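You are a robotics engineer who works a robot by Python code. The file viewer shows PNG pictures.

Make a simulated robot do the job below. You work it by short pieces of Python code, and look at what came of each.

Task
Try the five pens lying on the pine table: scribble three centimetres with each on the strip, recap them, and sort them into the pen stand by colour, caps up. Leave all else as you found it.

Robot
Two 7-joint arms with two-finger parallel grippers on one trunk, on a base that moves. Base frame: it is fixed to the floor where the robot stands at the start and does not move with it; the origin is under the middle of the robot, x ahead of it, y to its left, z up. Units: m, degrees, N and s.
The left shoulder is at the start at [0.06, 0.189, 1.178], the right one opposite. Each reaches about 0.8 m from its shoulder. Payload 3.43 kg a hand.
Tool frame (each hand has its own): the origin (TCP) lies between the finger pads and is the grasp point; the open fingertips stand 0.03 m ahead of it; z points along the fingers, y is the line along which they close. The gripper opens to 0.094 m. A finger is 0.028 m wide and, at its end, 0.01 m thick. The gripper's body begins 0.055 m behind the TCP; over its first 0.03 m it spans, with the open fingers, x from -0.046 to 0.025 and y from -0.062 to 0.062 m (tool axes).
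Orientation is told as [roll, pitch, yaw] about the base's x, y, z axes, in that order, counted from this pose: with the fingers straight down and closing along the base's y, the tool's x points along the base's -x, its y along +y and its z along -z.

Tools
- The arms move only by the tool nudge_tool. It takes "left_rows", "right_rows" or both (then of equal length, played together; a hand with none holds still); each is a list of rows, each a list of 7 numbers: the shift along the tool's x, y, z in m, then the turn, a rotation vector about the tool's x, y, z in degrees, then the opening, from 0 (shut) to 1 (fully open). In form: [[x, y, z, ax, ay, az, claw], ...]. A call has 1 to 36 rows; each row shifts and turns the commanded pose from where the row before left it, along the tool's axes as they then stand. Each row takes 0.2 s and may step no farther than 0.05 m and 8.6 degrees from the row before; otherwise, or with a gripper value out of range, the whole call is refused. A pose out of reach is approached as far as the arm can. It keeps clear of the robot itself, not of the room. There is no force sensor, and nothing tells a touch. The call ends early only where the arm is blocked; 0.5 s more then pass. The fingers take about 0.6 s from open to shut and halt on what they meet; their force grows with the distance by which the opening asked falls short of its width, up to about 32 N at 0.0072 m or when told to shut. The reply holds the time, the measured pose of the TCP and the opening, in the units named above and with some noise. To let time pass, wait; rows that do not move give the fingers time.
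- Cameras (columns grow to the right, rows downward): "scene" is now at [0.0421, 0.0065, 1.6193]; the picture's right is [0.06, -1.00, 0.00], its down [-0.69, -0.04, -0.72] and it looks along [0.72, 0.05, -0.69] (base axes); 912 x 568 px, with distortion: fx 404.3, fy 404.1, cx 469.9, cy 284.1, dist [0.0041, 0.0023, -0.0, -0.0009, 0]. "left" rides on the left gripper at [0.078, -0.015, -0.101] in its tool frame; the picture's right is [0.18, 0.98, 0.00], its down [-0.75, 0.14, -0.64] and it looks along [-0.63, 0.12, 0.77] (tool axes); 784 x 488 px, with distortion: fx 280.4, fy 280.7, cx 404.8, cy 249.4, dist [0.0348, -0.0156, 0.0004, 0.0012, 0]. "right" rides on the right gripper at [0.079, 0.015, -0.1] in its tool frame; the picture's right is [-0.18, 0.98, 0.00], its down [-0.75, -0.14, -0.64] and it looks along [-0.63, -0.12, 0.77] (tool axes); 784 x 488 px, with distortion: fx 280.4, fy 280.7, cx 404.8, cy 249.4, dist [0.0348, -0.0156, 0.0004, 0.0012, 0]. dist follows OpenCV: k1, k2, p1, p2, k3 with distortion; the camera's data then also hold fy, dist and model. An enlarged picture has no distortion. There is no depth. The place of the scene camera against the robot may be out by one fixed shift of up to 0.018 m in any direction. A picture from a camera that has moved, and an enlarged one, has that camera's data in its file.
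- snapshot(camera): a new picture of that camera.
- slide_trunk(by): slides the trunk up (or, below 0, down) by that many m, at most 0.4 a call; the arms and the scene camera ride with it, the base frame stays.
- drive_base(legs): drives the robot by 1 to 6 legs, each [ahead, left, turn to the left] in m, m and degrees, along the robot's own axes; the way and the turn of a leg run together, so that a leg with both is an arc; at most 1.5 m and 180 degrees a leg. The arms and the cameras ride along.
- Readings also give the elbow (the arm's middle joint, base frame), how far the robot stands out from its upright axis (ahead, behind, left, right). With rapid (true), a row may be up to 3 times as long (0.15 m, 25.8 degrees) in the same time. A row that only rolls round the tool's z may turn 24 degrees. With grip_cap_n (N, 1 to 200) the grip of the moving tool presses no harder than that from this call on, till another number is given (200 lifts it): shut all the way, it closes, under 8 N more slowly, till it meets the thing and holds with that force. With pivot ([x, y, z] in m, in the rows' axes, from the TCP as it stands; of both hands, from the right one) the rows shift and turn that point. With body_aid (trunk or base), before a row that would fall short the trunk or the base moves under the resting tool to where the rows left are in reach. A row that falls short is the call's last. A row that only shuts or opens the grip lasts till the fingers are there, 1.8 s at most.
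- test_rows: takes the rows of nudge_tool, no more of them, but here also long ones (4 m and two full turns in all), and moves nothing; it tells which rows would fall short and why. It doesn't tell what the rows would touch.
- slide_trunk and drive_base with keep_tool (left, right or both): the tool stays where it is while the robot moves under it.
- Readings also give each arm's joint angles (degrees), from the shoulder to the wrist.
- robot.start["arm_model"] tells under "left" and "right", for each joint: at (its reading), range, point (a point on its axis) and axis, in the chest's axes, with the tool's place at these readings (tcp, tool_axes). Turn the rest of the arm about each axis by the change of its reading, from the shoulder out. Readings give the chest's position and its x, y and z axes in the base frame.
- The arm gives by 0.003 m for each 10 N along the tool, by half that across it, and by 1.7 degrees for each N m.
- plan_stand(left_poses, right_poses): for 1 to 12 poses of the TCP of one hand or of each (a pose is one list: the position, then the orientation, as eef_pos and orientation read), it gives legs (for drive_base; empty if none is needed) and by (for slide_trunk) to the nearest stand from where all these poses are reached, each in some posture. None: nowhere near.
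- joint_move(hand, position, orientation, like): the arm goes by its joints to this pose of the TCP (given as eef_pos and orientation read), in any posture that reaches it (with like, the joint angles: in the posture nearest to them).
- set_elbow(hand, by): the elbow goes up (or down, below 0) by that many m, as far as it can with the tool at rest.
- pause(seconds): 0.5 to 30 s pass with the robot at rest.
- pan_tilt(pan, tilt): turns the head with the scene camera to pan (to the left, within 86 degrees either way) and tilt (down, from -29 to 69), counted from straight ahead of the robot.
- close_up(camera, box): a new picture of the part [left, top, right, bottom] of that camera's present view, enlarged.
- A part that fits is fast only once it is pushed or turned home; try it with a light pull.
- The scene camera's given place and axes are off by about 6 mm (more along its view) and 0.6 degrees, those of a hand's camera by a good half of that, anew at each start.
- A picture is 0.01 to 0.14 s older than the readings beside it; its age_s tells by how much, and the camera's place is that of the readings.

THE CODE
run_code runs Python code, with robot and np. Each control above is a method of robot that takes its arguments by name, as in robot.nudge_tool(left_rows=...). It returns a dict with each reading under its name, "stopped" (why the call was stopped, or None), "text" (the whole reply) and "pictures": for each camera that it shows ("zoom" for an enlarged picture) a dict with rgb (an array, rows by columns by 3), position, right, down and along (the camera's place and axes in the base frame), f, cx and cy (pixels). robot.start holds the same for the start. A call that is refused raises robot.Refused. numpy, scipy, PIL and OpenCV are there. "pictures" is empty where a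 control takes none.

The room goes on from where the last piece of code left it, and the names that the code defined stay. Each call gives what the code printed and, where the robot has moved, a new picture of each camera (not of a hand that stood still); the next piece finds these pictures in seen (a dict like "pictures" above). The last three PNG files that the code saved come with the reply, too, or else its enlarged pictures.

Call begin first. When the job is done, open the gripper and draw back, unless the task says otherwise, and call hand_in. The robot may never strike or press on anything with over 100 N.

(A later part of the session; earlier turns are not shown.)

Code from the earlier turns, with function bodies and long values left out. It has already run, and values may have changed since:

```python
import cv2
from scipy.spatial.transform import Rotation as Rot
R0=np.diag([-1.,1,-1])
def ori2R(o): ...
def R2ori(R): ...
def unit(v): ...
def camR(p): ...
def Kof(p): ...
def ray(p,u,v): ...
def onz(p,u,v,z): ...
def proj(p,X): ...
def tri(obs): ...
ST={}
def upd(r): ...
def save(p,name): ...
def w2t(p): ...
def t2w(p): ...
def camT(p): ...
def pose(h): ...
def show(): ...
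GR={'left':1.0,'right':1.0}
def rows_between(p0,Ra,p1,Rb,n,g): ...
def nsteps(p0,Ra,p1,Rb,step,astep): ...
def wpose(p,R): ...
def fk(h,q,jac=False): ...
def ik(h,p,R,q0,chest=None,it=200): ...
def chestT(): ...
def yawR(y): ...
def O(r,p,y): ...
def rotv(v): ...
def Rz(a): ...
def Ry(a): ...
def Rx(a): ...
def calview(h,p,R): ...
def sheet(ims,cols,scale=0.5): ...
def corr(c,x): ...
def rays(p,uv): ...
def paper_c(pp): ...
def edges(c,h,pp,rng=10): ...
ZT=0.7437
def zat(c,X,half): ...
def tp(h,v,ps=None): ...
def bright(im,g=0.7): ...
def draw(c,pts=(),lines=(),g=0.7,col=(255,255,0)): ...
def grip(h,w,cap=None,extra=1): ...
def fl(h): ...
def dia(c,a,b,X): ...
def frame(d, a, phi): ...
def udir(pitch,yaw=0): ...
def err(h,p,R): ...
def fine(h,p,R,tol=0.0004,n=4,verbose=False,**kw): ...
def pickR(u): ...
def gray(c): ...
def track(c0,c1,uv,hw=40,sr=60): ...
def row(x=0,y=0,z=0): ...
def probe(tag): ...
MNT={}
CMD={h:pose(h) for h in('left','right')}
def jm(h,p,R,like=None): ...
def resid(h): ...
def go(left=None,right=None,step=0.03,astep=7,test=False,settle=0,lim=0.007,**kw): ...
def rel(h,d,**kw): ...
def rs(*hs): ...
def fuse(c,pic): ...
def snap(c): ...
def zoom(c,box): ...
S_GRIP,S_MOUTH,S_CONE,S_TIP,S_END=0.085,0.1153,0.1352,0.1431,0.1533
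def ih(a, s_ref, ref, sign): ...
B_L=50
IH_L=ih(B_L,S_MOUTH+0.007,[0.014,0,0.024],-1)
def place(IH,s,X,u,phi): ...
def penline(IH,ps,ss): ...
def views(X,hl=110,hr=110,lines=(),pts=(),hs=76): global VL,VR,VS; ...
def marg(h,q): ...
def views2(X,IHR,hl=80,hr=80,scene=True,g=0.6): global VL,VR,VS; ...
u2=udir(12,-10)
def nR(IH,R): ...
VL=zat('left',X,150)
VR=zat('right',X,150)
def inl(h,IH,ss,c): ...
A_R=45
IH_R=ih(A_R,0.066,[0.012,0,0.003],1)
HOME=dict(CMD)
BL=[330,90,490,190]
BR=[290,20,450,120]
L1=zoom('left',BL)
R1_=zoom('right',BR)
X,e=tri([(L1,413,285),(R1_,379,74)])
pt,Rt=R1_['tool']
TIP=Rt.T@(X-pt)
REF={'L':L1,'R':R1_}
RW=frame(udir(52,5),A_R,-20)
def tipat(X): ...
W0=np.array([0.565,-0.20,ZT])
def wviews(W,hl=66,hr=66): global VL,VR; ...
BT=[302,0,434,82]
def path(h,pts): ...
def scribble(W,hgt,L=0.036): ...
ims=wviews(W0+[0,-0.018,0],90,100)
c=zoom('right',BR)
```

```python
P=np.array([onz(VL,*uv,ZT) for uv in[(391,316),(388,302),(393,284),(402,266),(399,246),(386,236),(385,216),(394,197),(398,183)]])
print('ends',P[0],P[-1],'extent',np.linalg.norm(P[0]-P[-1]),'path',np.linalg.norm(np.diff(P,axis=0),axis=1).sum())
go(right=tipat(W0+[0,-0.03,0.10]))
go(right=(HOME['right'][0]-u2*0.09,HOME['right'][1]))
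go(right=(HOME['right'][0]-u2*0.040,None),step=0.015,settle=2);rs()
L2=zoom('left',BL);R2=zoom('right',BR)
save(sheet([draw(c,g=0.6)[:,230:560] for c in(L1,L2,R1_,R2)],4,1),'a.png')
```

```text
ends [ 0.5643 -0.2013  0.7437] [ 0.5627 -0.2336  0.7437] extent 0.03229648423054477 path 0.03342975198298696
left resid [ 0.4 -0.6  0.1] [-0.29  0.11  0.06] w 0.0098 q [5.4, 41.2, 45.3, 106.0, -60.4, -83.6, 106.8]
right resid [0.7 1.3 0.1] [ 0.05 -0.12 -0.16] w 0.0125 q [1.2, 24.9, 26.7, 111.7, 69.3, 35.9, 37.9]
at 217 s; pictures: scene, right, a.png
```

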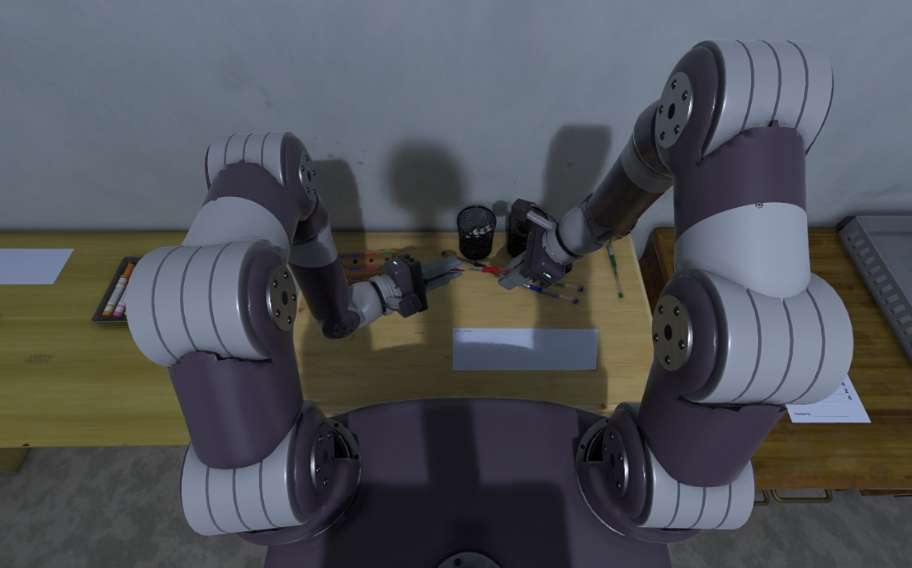

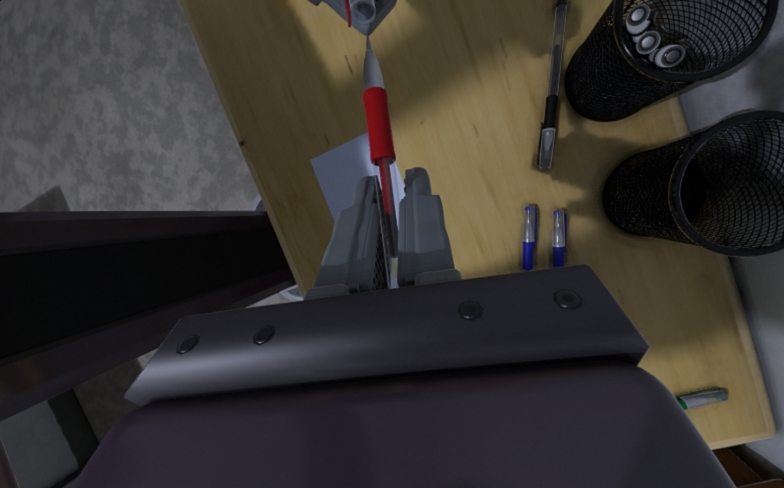

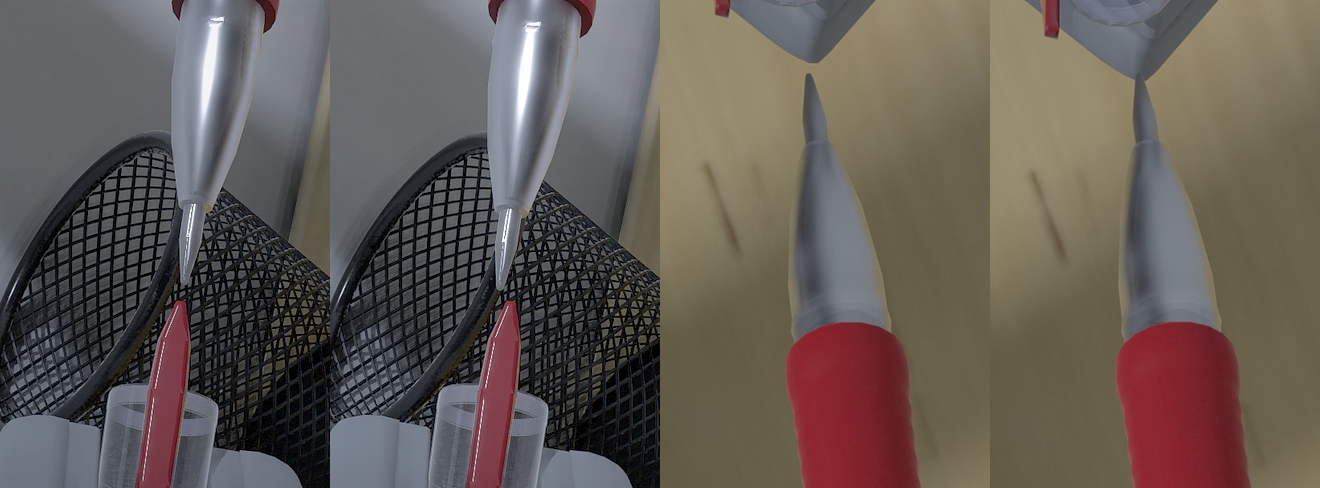

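```python
go(right=(HOME['right'][0]-u2*0.09,None))
W=np.array([0.564,-0.232,ZT])
go(right=tipat(W+[0,0,0.09]));go(right=tipat(W+[0,0,0.008]),step=0.02,settle=1)
pts=[tipat(W+[0,0,z])[0] for z in(0.005,0.003,0.0014,0.0014)]+[tipat(W+[dx,-dy,0.0014])[0] for dx,dy in((0.001,0.003),(0.002,0.006),(0.002,0.009),(0.002,0.009))]
path('right',pts);rel('right',[0,0,0.012],step=0.004)
go(right=tipat(W+[0.02,0.04,0.03]),settle=2)
def ink(c,W,rad=0.03):
    # dark/coloured pixels on the strip near W -> extent and path length
    im=c['rgb'].astype(np.float32);bg=cv2.medianBlur(c['rgb'],21).astype(np.float32)
    m=((bg-im).max(2)>0.3*bg.max(2)).astype(np.uint8);n,lab,st,_=cv2.connectedComponentsWithStats(cv2.dilate(m,np.ones((3,3))))
    out=[]
    for i in range(1,n):
        if st[i,4]<60: continue
        v,u=np.nonzero((lab==i)&(m>0));D=rays(c,np.c_[u,v]);P=c['position']+D*((ZT-c['position'][2])/D[:,2])[:,None]
        if abs(P.mean(0)-W)[0]>0.006 or abs(P.mean(0)-W)[1]>rad: continue
        b=np.round((P[:,1]-P[:,1].min())/0.0015).astype(int);Q=np.array([P[b==k].mean(0) for k in np.unique(b)])
        out.append((P.mean(0).round(4),round(np.ptp(P[:,1])*1e3,1),round(np.linalg.norm(np.diff(Q,axis=0),axis=1).sum()*1e3,1)))
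    return out
ims=wviews(W0+[0,-0.02,0],90,90);save(sheet(ims,2,0.8),'a.png');print(ink(VL,W0+[0,-0.02,0]),ink(VR,W0+[0,-0.02,0]))
go(right=tipat(W0+[0,-0.03,0.10]))
go(right=(HOME['right'][0]-u2*0.09,HOME['right'][1]))
go(right=(HOME['right'][0]-u2*0.040,None),step=0.015)
go(right=(HOME['right'][0]-u2*0.029,None),step=0.004,settle=2);rs()
L2=zoom('left',BL);R2=zoom('right',[290,0,450,100])
save(sheet([draw(c,g=0.6)[:,230:560] for c in(L2,R2)],4,1),'b.png')
```

```text
[(array([ 0.5659, -0.2415,  0.7437]), np.float64(1.9), np.float64(0.9)), (array([ 0.5641, -0.2181,  0.7437]), np.float64(33.4), np.float64(34.0))] [(array([ 0.5642, -0.2052,  0.7437]), np.float64(11.7), np.float64(11.5))]
left resid [ 0.5 -0.5 -0. ] [-0.29  0.24  0.11] w 0.0098 q [5.4, 42.1, 45.4, 105.3, -60.3, -83.7, 106.6]
right resid [ 1.8 -0.6  1. ] [-0.2   0.12  0.05] w 0.0125 q [-0.3, 25.8, 27.5, 110.2, 70.1, 35.4, 38.2]
at 231 s; pictures: scene, right, a.png, b.png
```

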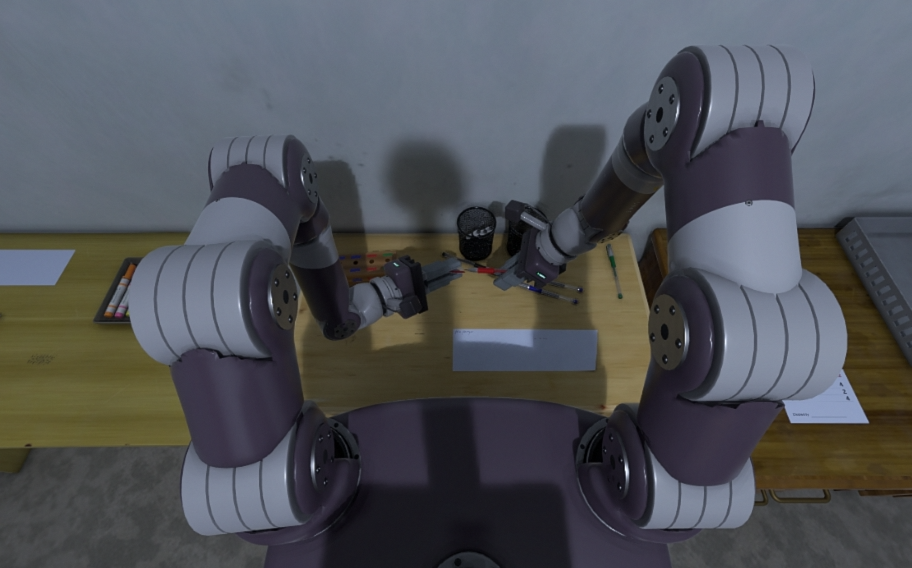

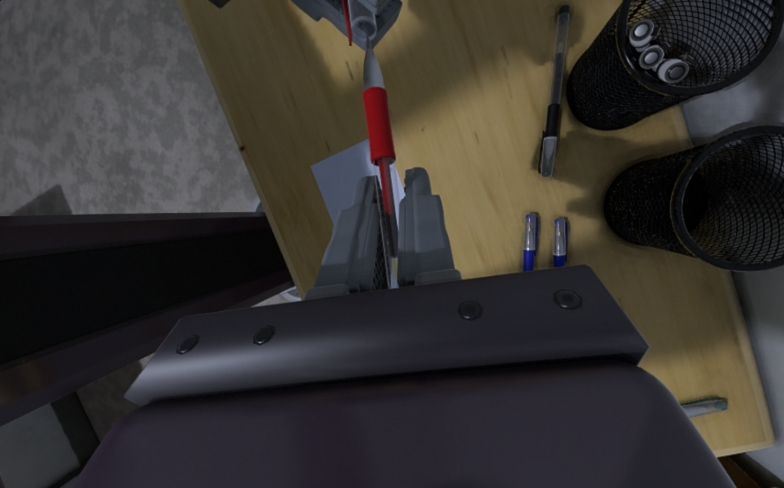

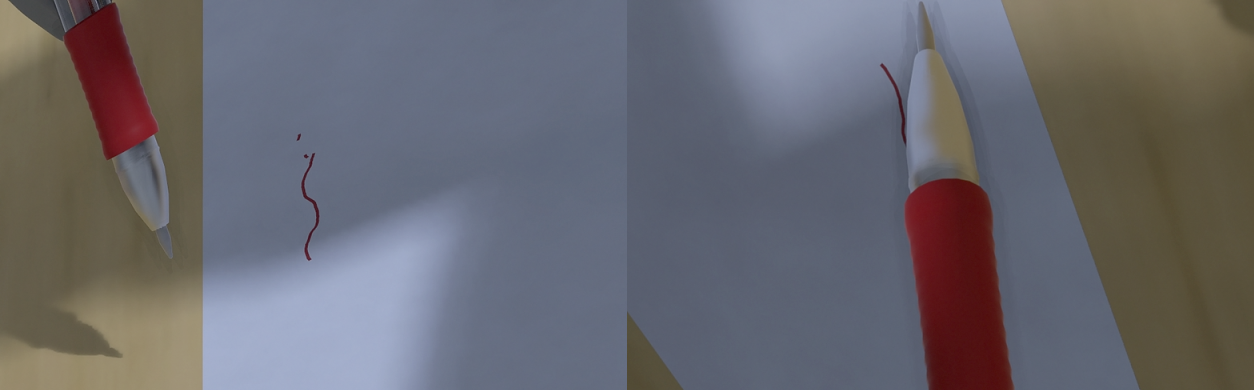

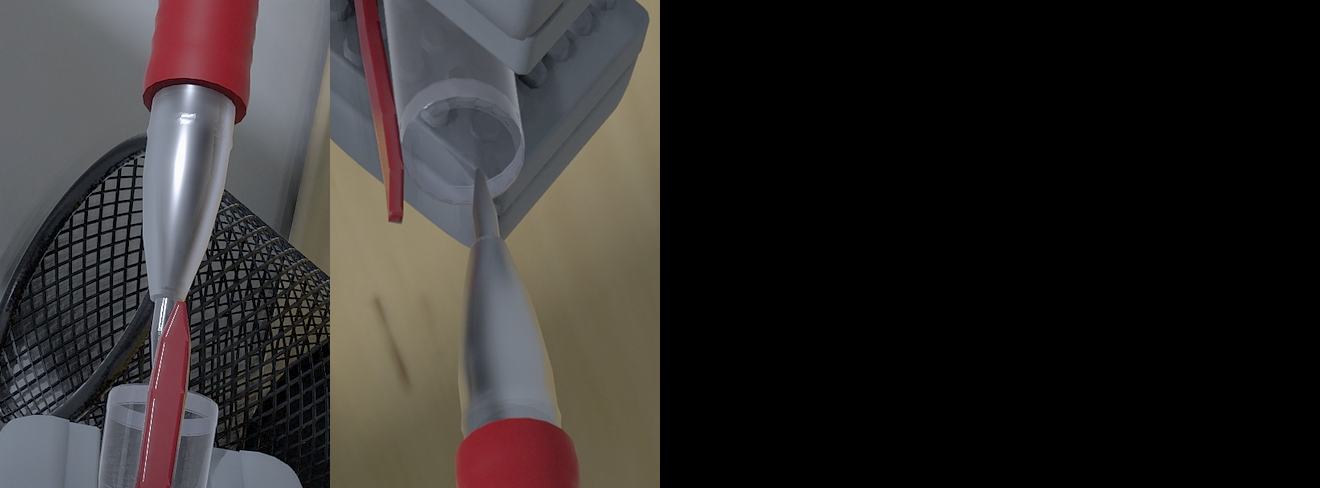

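```python
def lateral(dR,dL,u):
    # pen is off by dR along right y and dL along left y (mm) -> correcting shift
    A=np.array([CMD['right'][1][:,1],CMD['left'][1][:,1],u]);return np.linalg.solve(A,[-dR*1e-3,-dL*1e-3,0])
dc=lateral(1.3,-1.1,u2);print(dc*1e3)
H=HOME['right'][0]+dc
go(right=(H-u2*0.024,None),step=0.003)
go(right=(H-u2*0.010,None),step=0.003,settle=2);rs()
L2=zoom('left',BL);R2=zoom('right',BR)
save(sheet([draw(c,g=0.6)[:,230:560] for c in(L2,R2)],2,1),'b.png')
```

```text
[-1.3496  0.1266 -0.5159]
left resid [ 0.6 -0.4  0.1] [-0.29  0.24  0.11] w 0.0098 q [5.4, 42.1, 45.4, 105.3, -60.3, -83.7, 106.6]
right resid [2.1 0.6 1. ] [-0.1   0.09  0.05] w 0.0125 q [-3.7, 26.6, 27.8, 109.0, 72.7, 34.5, 39.0]
at 233 s; pictures: scene, right, b.png
```

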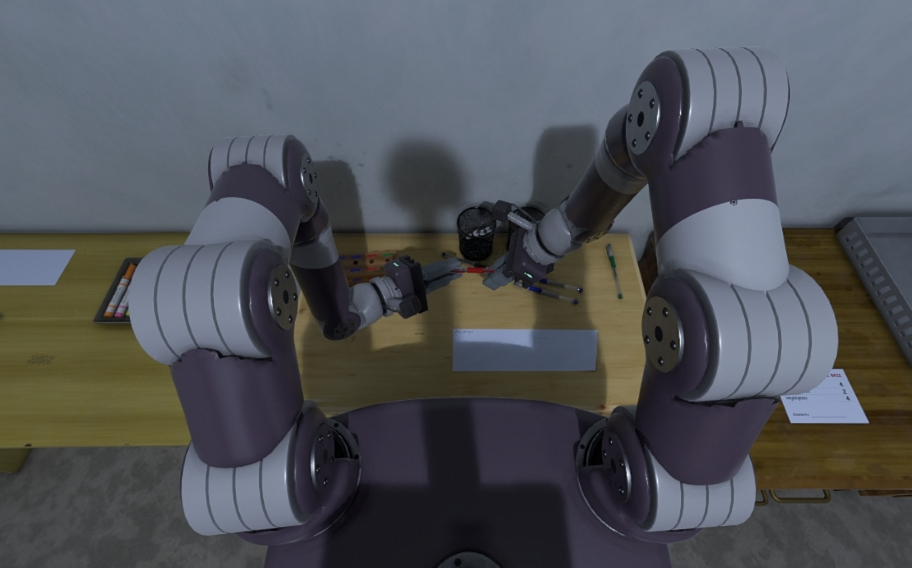

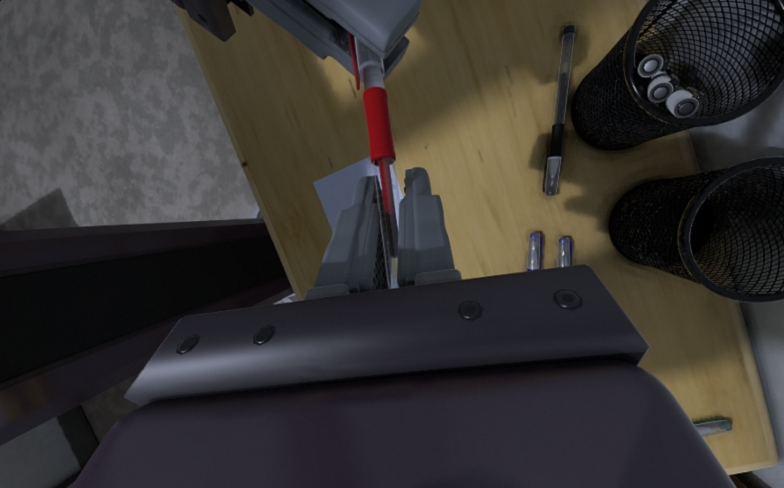

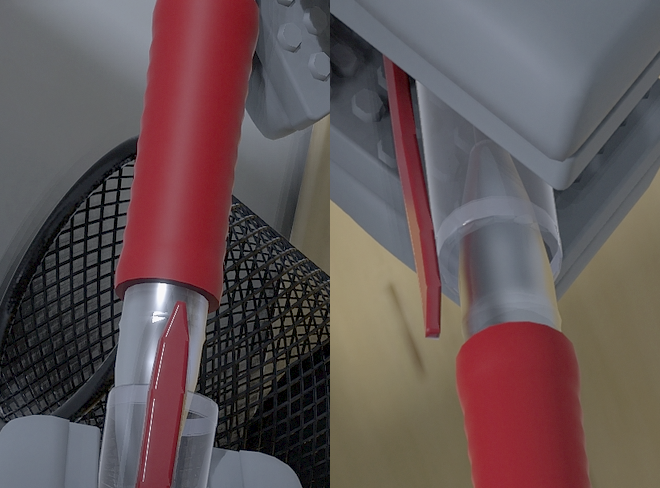

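```python
H=H+lateral(0.3,-0.8,u2)
def seat(H):
    ims=[]
    for k,st in((-4,0.003),(0,0.002),(6,0.002),(-2,0.002),(0.5,0.0025)):
        go(right=(H+u2*0.001*k,None),step=st,settle=2,lim=0.012);print(k,'along',[round(float(resid(h)[0]@u2),1) for h in('left','right')],ST['left_grip_width'],ST['right_grip_width'])
        ims.append(draw(zoom('left',[345,130,475,211]),g=0.6)[:,250:560])
    return ims
ims=seat(H);save(sheet(ims,7,0.7),'a.png')
```

```text
-4 along [-0.3, 0.1] 0.0098 0.0125
0 along [-0.2, 0.4] 0.0098 0.0125
6 along [2.9, -1.9] 0.0098 0.0125
-2 along [-1.3, 0.7] 0.0098 0.0125
0.5 along [-0.8, -0.2] 0.0098 0.0125
at 238 s; pictures: scene, right, a.png
```

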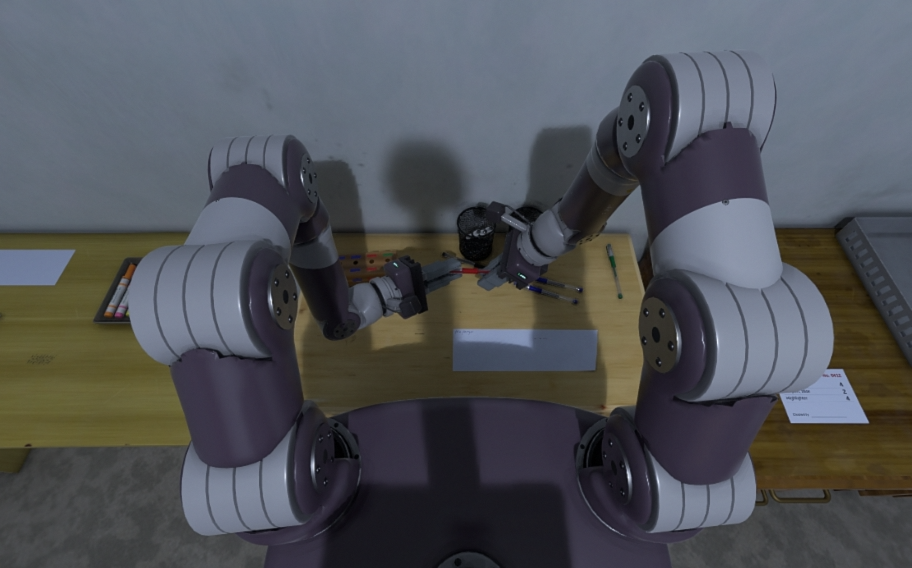

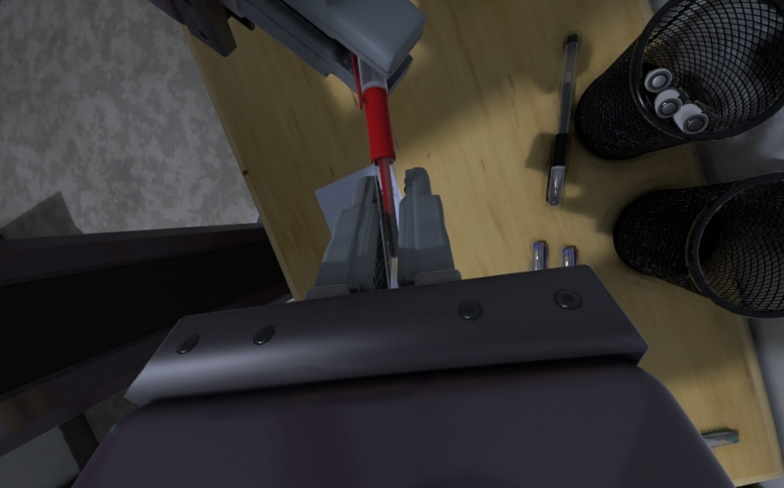

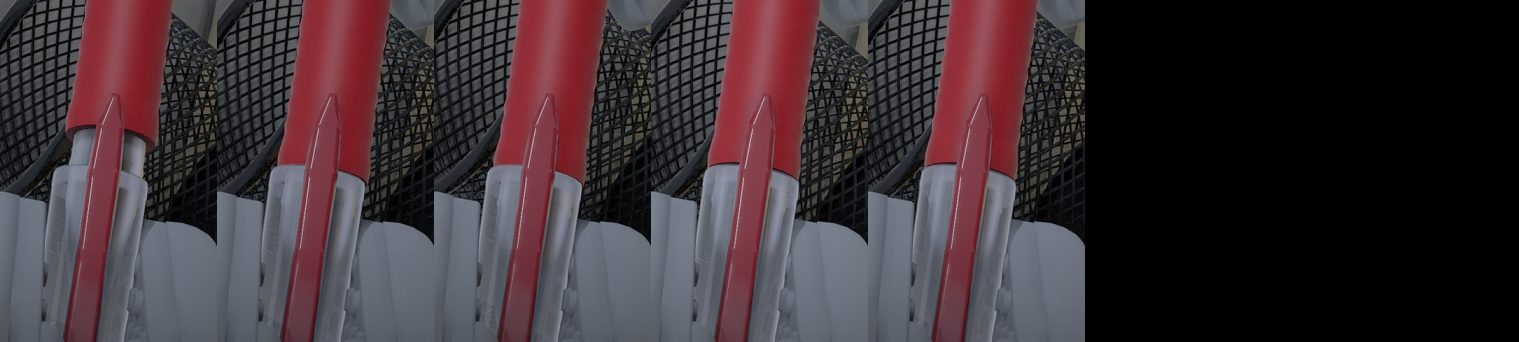

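```python
grip('right',0.026)
n2=nR(IH_R,CMD['right'][1])
rel('right',n2*0.05,step=0.01);rel('right',[0,-0.08,0.02])
def insR(yaw): return Rz(yaw)@Ry(-B_L)@R0
REAR=IH_L[0].copy()
def rearat(X,R): return (np.array(X,float)-R@REAR,R)
HR=np.array([0.737,0.165,0.787]);RI=insR(-10)
go(left=(CMD['left'][0]+np.array([0.02,0.12,0.03]),None))
go(left=rearat(HR+[0,0,0.04],RI));rs('left')
def viewpose(T,az,dep,dist,off=12):
    d=Rz(az)@np.array([np.cos(np.radians(dep)),0,-np.sin(np.radians(dep))])
    R=Rz(az)@Ry(-(90-dep-off))@R0
    return np.array(T)-d*dist-R@MNT['right'][0],R
for az,dep,dist,off in((40,30,0.30,28),(50,30,0.28,28),(90,30,0.28,28),(100,35,0.26,28),(35,25,0.33,20)):
    p,R=viewpose(HR,az,dep,dist,off);print(az,p,p-R[:,2]*0.205,ik('right',p,R,[-20,30,30,100,0,20,0]))
```

```text
left resid [-0.  -0.7  0.4] [0.21 0.06 0.13] w 0.0098 q [11.9, 6.6, 59.1, 91.7, -35.5, -30.2, 16.7]
40 [0.6385 0.0638 0.8936] [ 0.5553 -0.0061  1.0675] (array([-40.352 ,  34.3088,  34.6762,  90.5808,   2.7834, -11.5678,  -1.843 ]), np.float64(1.0165646829672404e-16))
50 [0.6688 0.0615 0.8836] [ 0.5989 -0.0217  1.0575] (array([-34.5717,  22.0112,  70.9702,  51.4683,  60.4994,   8.9063, -72.7764]), np.float64(3.5609898993685266e-16))
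90 [0.7513 0.0418 0.8836] [ 0.7513 -0.0668  1.0575] (array([ -20.5617,   61.1812,   17.5701,   56.9   ,   47.3117,   42.209 , -104.1268]), np.float64(1.7871851014810276e-16))
100 [0.7681 0.0711 0.8825] [ 0.7842 -0.0206  1.0652] (array([-23.7265,  78.5607,  -0.5012,  44.9857,  32.6829,  54.    , -94.3337]), np.float64(0.0028805888690310397))
35 [0.6034 0.054  0.911 ] [ 0.4847 -0.0291  1.056 ] (array([-45.7264,  29.2957,  38.6728, 103.9981,  13.4134, -37.1458,  -2.6382]), np.float64(1.734110196879447e-16))
at 246 s; pictures: scene, right, left
```

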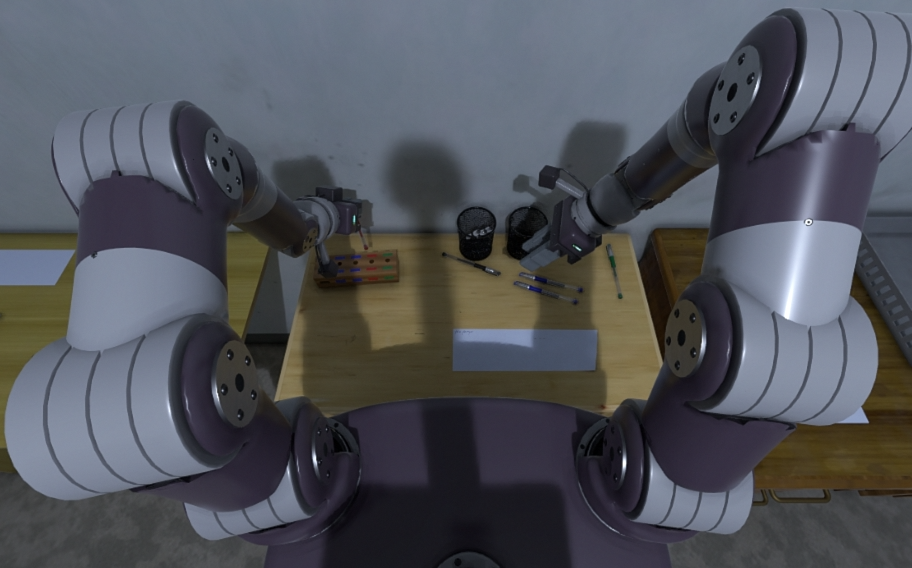

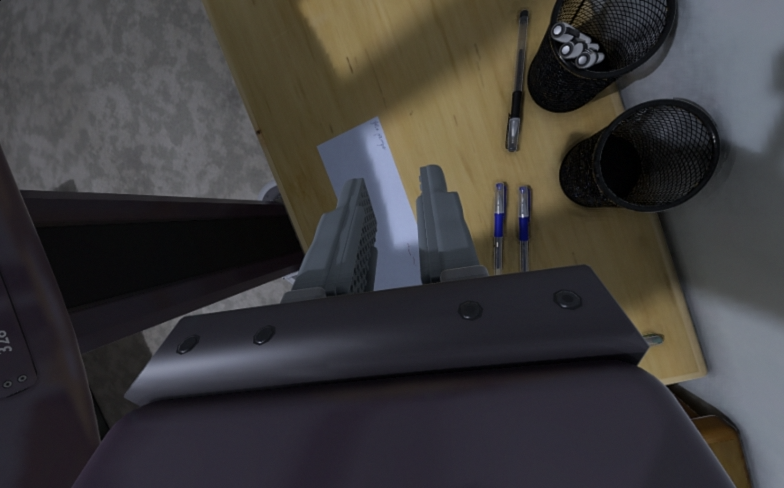

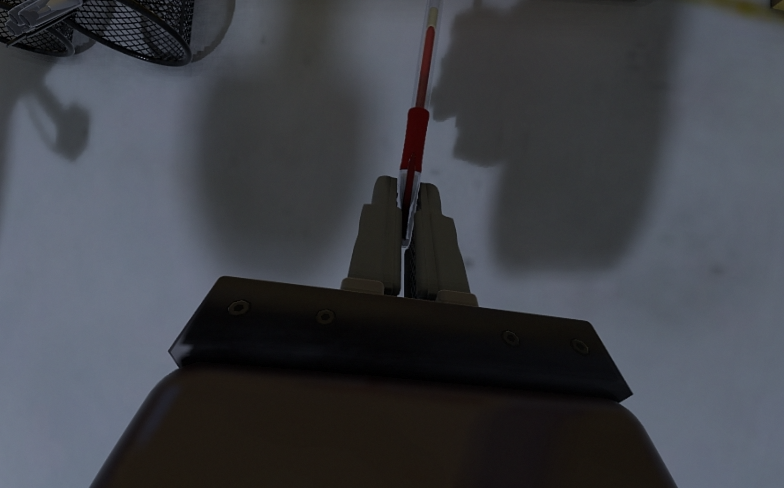

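```python
p,R=viewpose(HR,72,35,0.27,25);q,e=ik('right',p,R,[-25,50,25,70,30,25,-80]);print(p,q,e)
go(right=([0.60,-0.15,1.0],Rz(-20)@R0))
go(right=([0.62,-0.05,0.98],Rz(60)@R0))
jm('right',p+[0,0,0.03],R,q);go(right=(p,R),settle=2);rs()
VR=zat('right',HR+[0,0,0.03],130);VS=zat('scene',HR+[0,0.02,0.03],76)
ln=penline(IH_L,CMD['left'],[0,S_GRIP,S_MOUTH,S_END])
save(draw(VR,ln,[ln])[::-1,::-1],'a.png');save(draw(VS,ln,[ln]),'b.png')
```

```text
[0.7186 0.0622 0.8944] [-27.0047  43.9505  36.3182  60.6781  52.5077  26.1094 -89.699 ] 1.7625253786096194e-16
left resid [ 0.1 -1.1  0.1] [ 0.06 -0.01  0.08] w 0.0098 q [11.9, 8.7, 50.8, 98.4, -35.0, -30.7, 16.1]
right resid [-0.7 -0.2 -0.8] [-0.14  0.23  0.2 ] w 0.0265 q [-27.1, 47.2, 23.2, 72.5, 55.6, 25.0, -93.3]
at 256 s; pictures: scene, right, a.png, b.png
```

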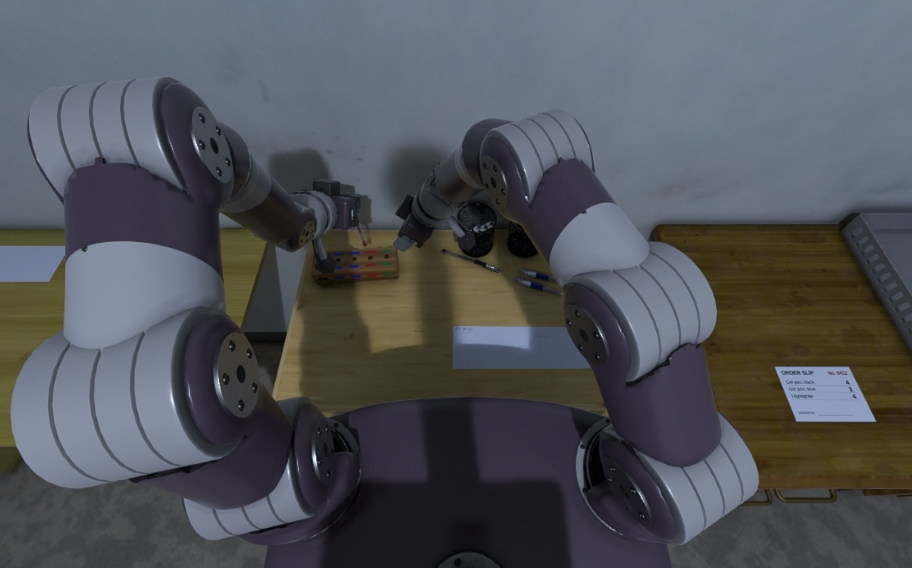

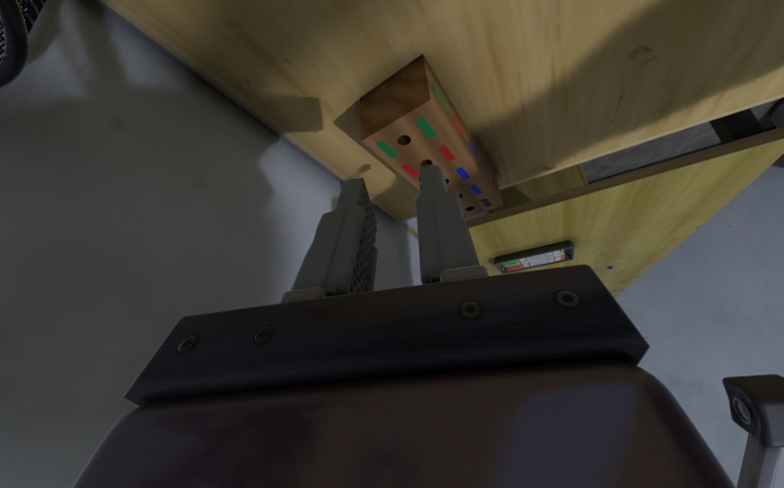

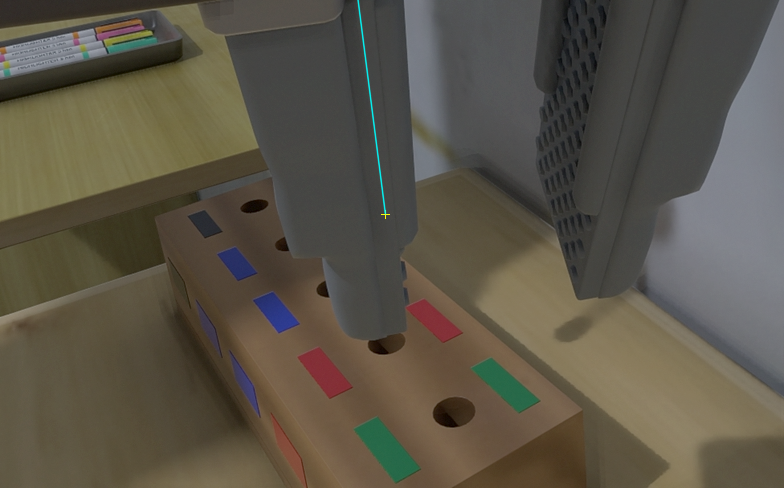

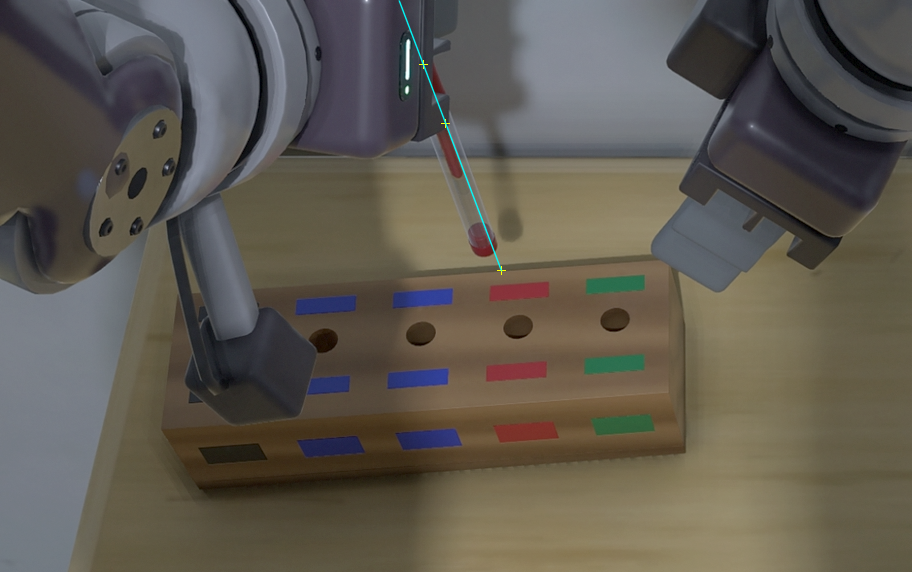

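```python
grip('right',0.094)
go(left=rearat(HR+[0,0,0.02],RI),settle=2)
VP1=viewpose(HR+[0,0,0.02],72,31,0.28,25)
go(right=VP1,settle=2)
V1=zat('right',HR+[0,0,0.04],135)
VP2=viewpose(HR+[0,0,0.02],38,31,0.33,22)
go(right=VP2,settle=2);rs()
V2=zat('right',HR+[0,0,0.04],115)
ln=penline(IH_L,CMD['left'],[0,S_GRIP,S_MOUTH,S_END])
save(sheet([draw(V1,ln),draw(V2,ln)],2,1),'a.png')
```

```text
left resid [-0.1 -0.9  0.5] [ 0.06 -0.01  0.08] w 0.0098 q [11.9, 16.4, 47.5, 99.6, -30.4, -35.3, 10.6]
right resid [-1.3 -0.3 -0.3] [-0.25 -0.07  0.22] w 0.0941 q [-42.1, -6.5, 87.1, 60.8, 119.3, -3.5, -115.7]
at 260 s; pictures: scene, right, left, a.png
```

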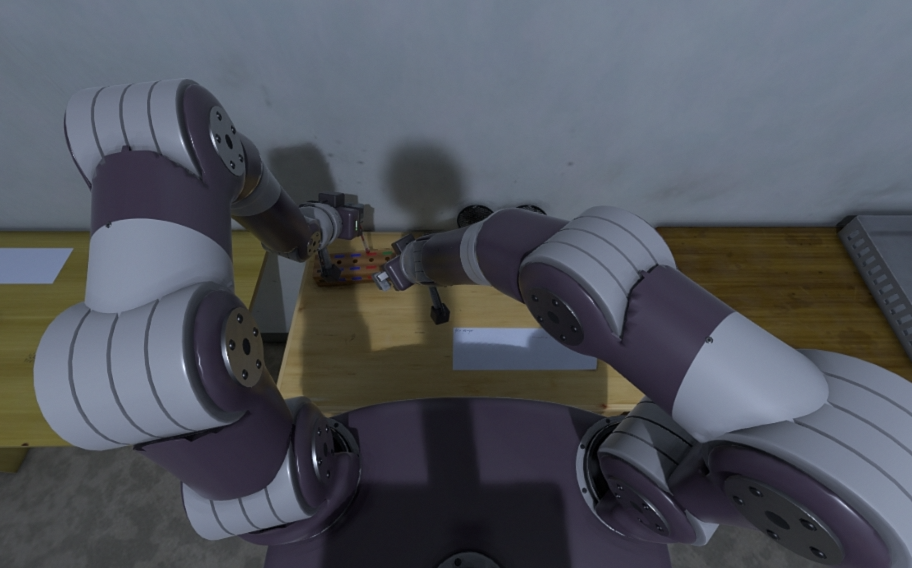

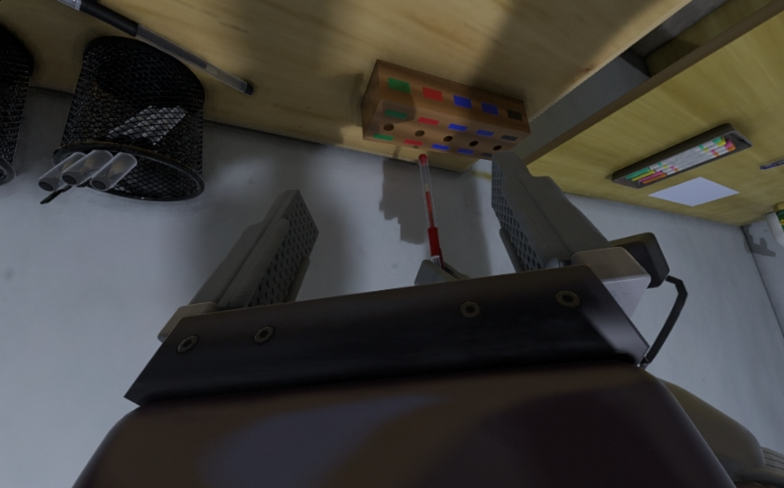

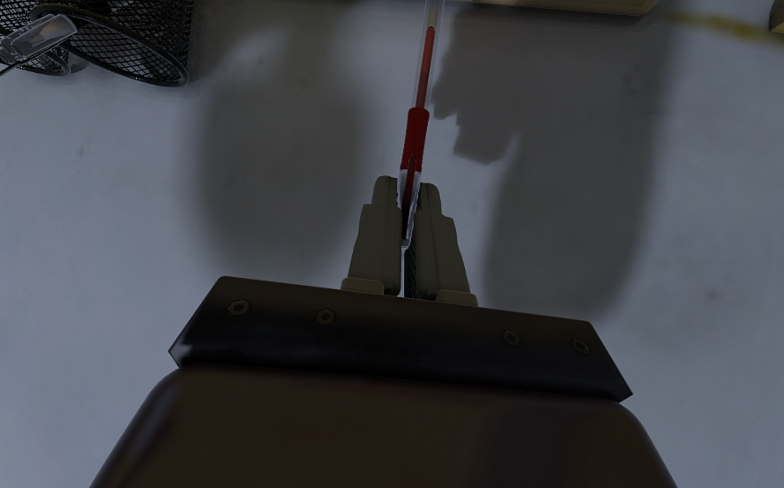

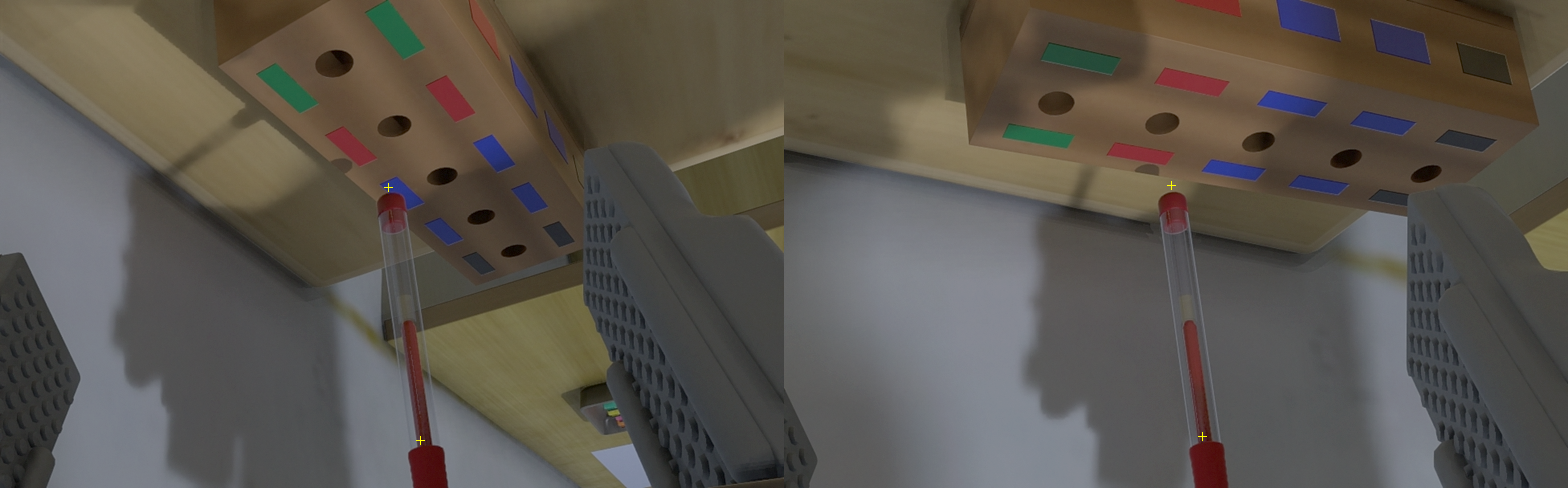

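```python
h1=[(334,63.5),(394,126),(442,176),(481,217),(513,251)];h2=[(1056,103),(1162,123.5),(1258,141.5),(1346,158.5),(1426,173.5)]
HOLE={}
for n,a,b in zip(('green','red','blue1','blue2','black'),h1,h2):
    X,e=tri([(V1,*a),(V2,b[0]-784,b[1])]);HOLE[n]=X;print(n,X,e*1e3)
print('hole dia',dia(V1,(377,126),(411,126),HOLE['red']))
a,e=tri([(V1,391,203),(V2,1172.5-784,202)]);b,e2=tri([(V1,427,452),(V2,1207-784,448)])
print('plug',a,e,'grip',b,e2,'dir',unit(b-a),np.linalg.norm(b-a),'pred',ln[:2])
```

```text
green [0.7341 0.124  0.7901] [0.1695 0.1695]
red [0.7305 0.1597 0.7899] [0.1609 0.1609]
blue1 [0.7269 0.1954 0.7897] [0.0269 0.0269]
blue2 [0.7234 0.2313 0.7895] [0.0262 0.0262]
black [0.7201 0.2672 0.789 ] [0.1848 0.1848]
hole dia 0.01082214087798718
plug [0.7364 0.1644 0.8134] [0.0001 0.0001] grip [0.7354 0.1649 0.8961] [0.0002 0.0002] dir [-0.0126  0.0059  0.9999] 0.08270468416042454 pred [[0.737 0.165 0.807]
 [0.737 0.165 0.892]]
at 260 s; pictures: none, as the robot has not moved
```

```python
ZS=0.7897
def setpen(a,b):
    # a: plug centre, b: point further up, both measured with the left hand at CMD
    global REAR,UPL
    p,R=CMD['left'];d=unit(b-a);REAR=R.T@(a-d*0.003-p);UPL=R.T@d
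def upright(R):
    d=R@UPL;v=np.cross(d,[0,0,1.]);return Rot.from_rotvec(v).as_matrix()@R
setpen(a,b);RI2=upright(RI);print(REAR,IH_L[0],R2ori(RI2))
QV=[-27,47,23,72,55,25,-93]
go(right=(VP2[0]+np.array([-0.02,-0.04,0.03]),None))
jm('right',VP1[0]+np.array([-0.02,-0.02,0.03]),VP1[1],QV);go(right=VP1)
T=np.array([*HOLE['red'][:2],ZS])
go(left=rearat(T+[0,0,0.012],RI2));go(left=rearat(T+[0,0,0.003],RI2),step=0.003,settle=2);rs()
def iviews(T):
    global VR,VS
    VR=zat('right',T+[0,0,0.005],66);VS=zat('scene',T+[0,0,0.005],76)
    a=draw(VR,g=0.6)[244-130:244+130,392-130:392+130];b=draw(VS,g=0.6)[286-65:286+65,456-65:456+65]
    a=cv2.resize(a,None,fx=2,fy=2,interpolation=cv2.INTER_CUBIC);b=cv2.resize(b,None,fx=4,fy=4,interpolation=cv2.INTER_CUBIC)
    return [a,b]
def uR(u,v): return (VR,392-130+(u+.5)/2-.5,244-130+(v+.5)/2-.5)
def uS(u,v): return (VS,456-65+(u-520+.5)/4-.5,286-65+(v+.5)/4-.5)
save(sheet(iviews(T),2,1),'a.png')
```

```text
[ 0.1054 -0.0007  0.1001] [0.1077 0.     0.1026] [  0.3158 -49.2279 -10.2405]
left resid [ 0.2 -1.7 -0.1] [ 0.15 -0.2  -0.04] w 0.0098 q [10.7, 17.3, 57.6, 91.2, -27.0, -36.8, 7.6]
right resid [-0.2 -0.2 -0.8] [-0.02  0.27 -0.03] w 0.0941 q [-24.5, 28.2, 79.7, 20.8, 44.9, 35.4, -80.5]
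at 268 s; pictures: scene, right, left, a.png
```

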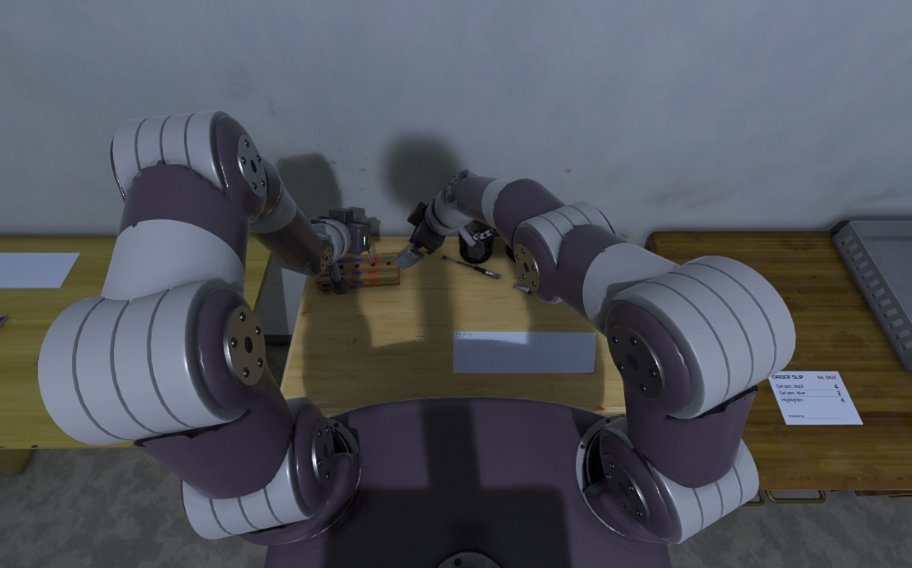

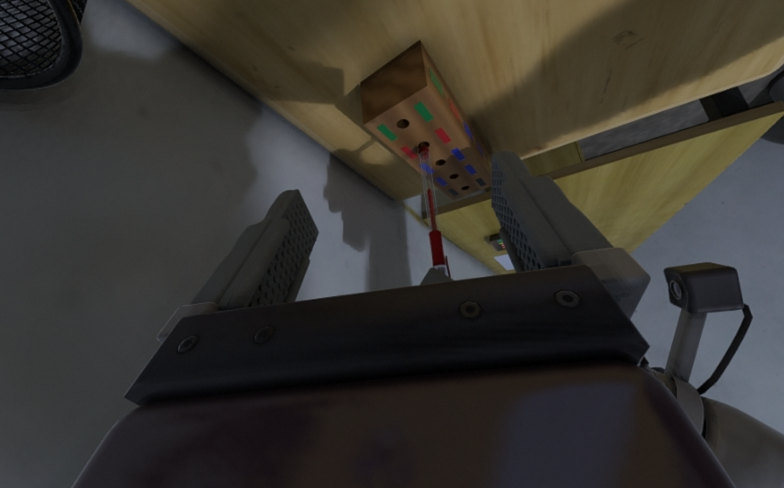

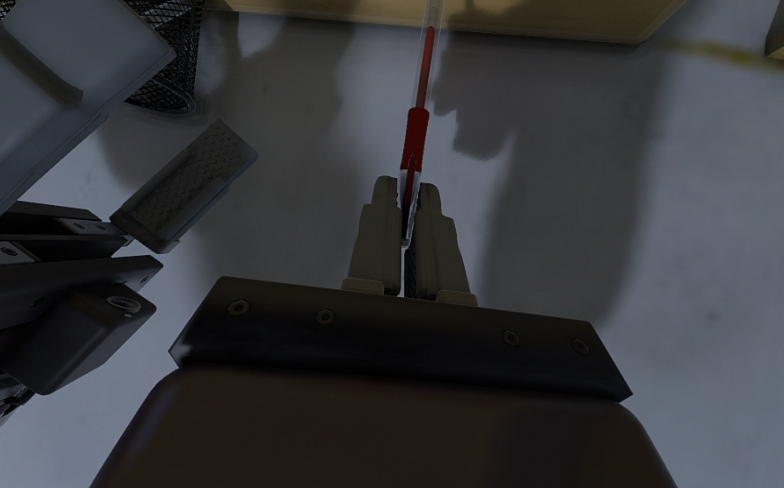

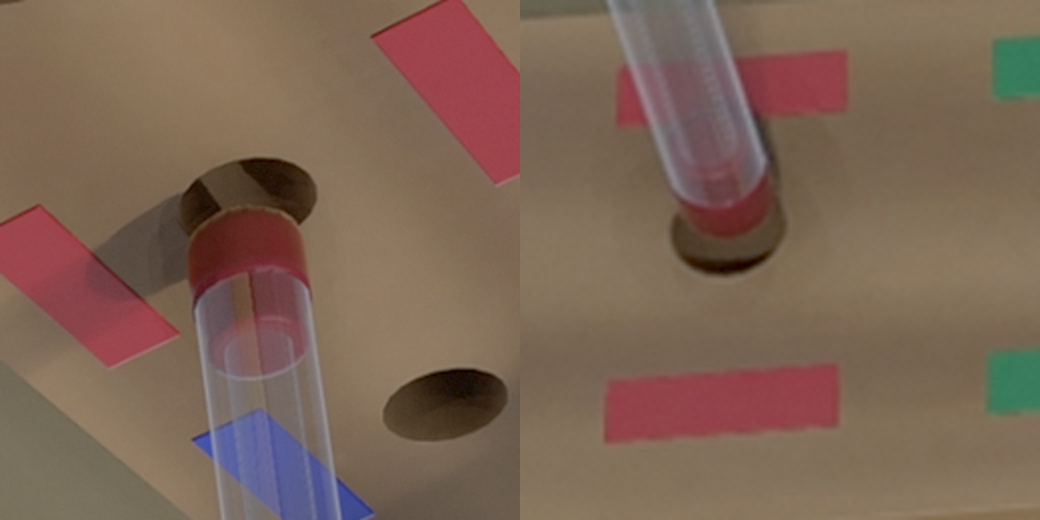

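```python
def holeoff(obs):
    A=[];b=[]
    for hp,p1,p2 in obs:
        c=hp[0];Hh=onz(*hp,ZS);n=unit(np.cross(ray(*p1)[1],ray(*p2)[1]));A.append(n[:2]);b.append(n@(Hh-c['position']))
    return np.r_[np.linalg.solve(A,b),0]
d=holeoff([(uR(248,198),uR(252,300),uR(282,519)),(uS(729,228),uS(661,0),uS(718,185))]);print(d*1e3)
T2=T+d
go(left=rearat(T2+[0,0,0.006],RI2),step=0.003)
go(left=rearat(T2+[0,0,0.001],RI2),step=0.0025,settle=2);rs('left');i1=iviews(T)
go(left=rearat(T2+[0,0,-0.005],RI2),step=0.002,settle=2);rs('left');i2=iviews(T)
save(sheet(i1+i2,4,0.75),'a.png')
```

```text
[-0.8496 -0.1145  0.    ]
left resid [-1.4  0.3 -0.6] [ 0.15 -0.2  -0.04] w 0.0098 q [10.9, 17.6, 57.8, 91.1, -26.9, -37.1, 7.4]
left resid [-0.5 -0.4 -0.4] [ 0.15 -0.2  -0.04] w 0.0098 q [10.8, 18.5, 58.2, 90.3, -26.5, -37.6, 7.0]
at 271 s; pictures: scene, left, a.png
```

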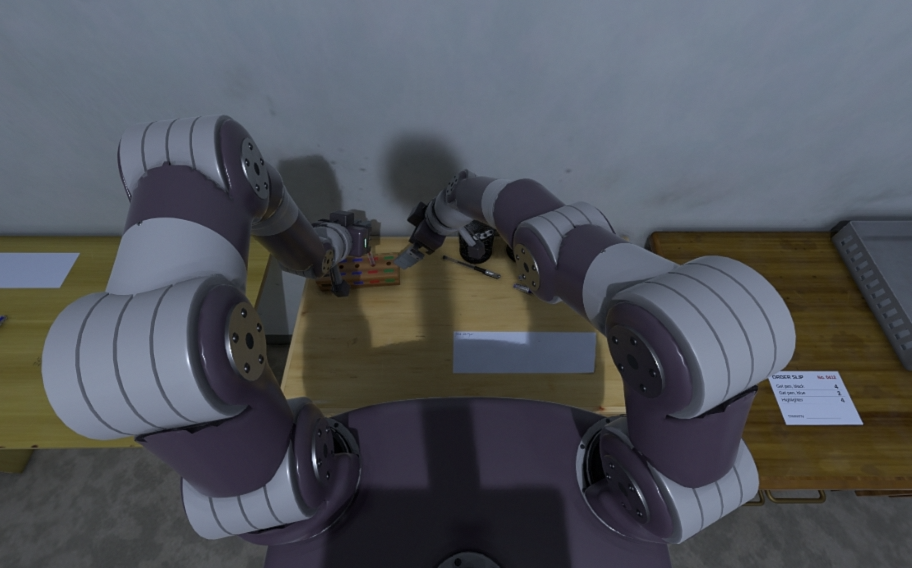

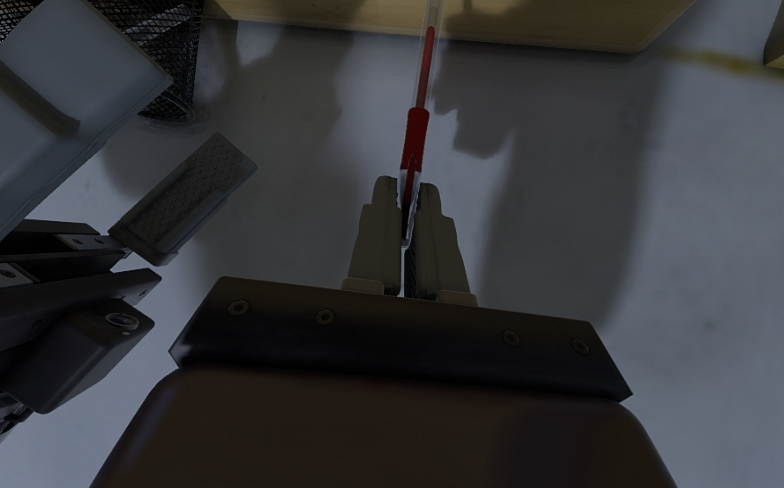

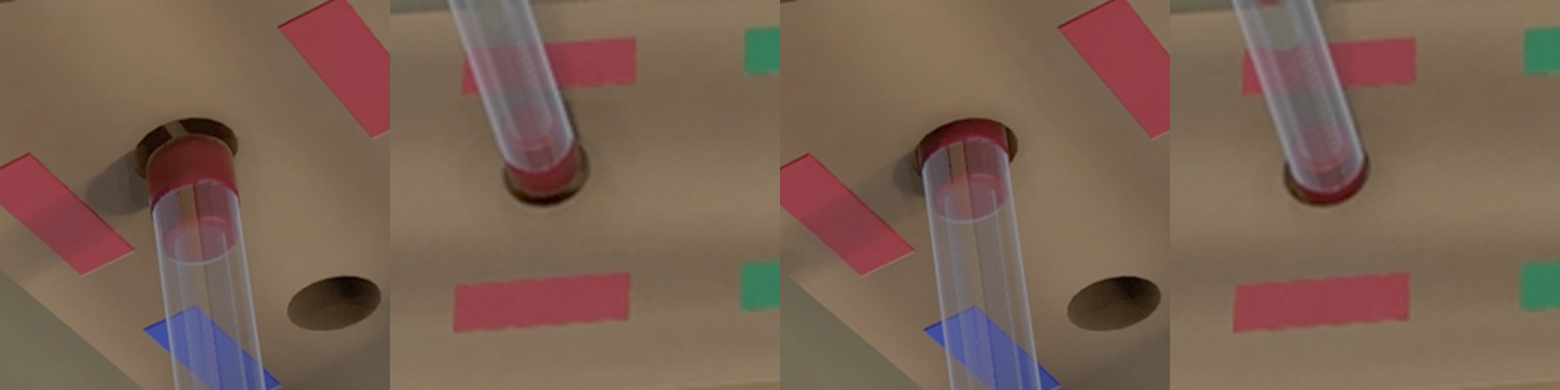

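```python
for z in(-0.015,-0.025,-0.032):
    go(left=rearat(T2+[0,0,z],RI2),step=0.003,settle=1);print(z,resid('left')[0].round(1))
Va=zat('right',T+[0,0,0.04],135)
grip('left',0.018);upd(robot.pause(seconds=0.5))
Vb=zat('right',T+[0,0,0.04],135)
save(sheet([draw(Va)[::-1,::-1],draw(Vb)[::-1,::-1]],2,1),'a.png');rs('left')
```

```text
-0.015 [ 0.4 -1.6 -0.6]
-0.025 [-1.1 -1.5  0.5]
-0.032 [-0.5 -0.2 -0.3]
left resid [-0.5  0.2 -0.4] [ 0.22 -0.21  0.23] w 0.0176 q [10.9, 23.6, 59.6, 86.6, -25.3, -40.0, 5.2]
at 275 s; pictures: scene, left, a.png
```

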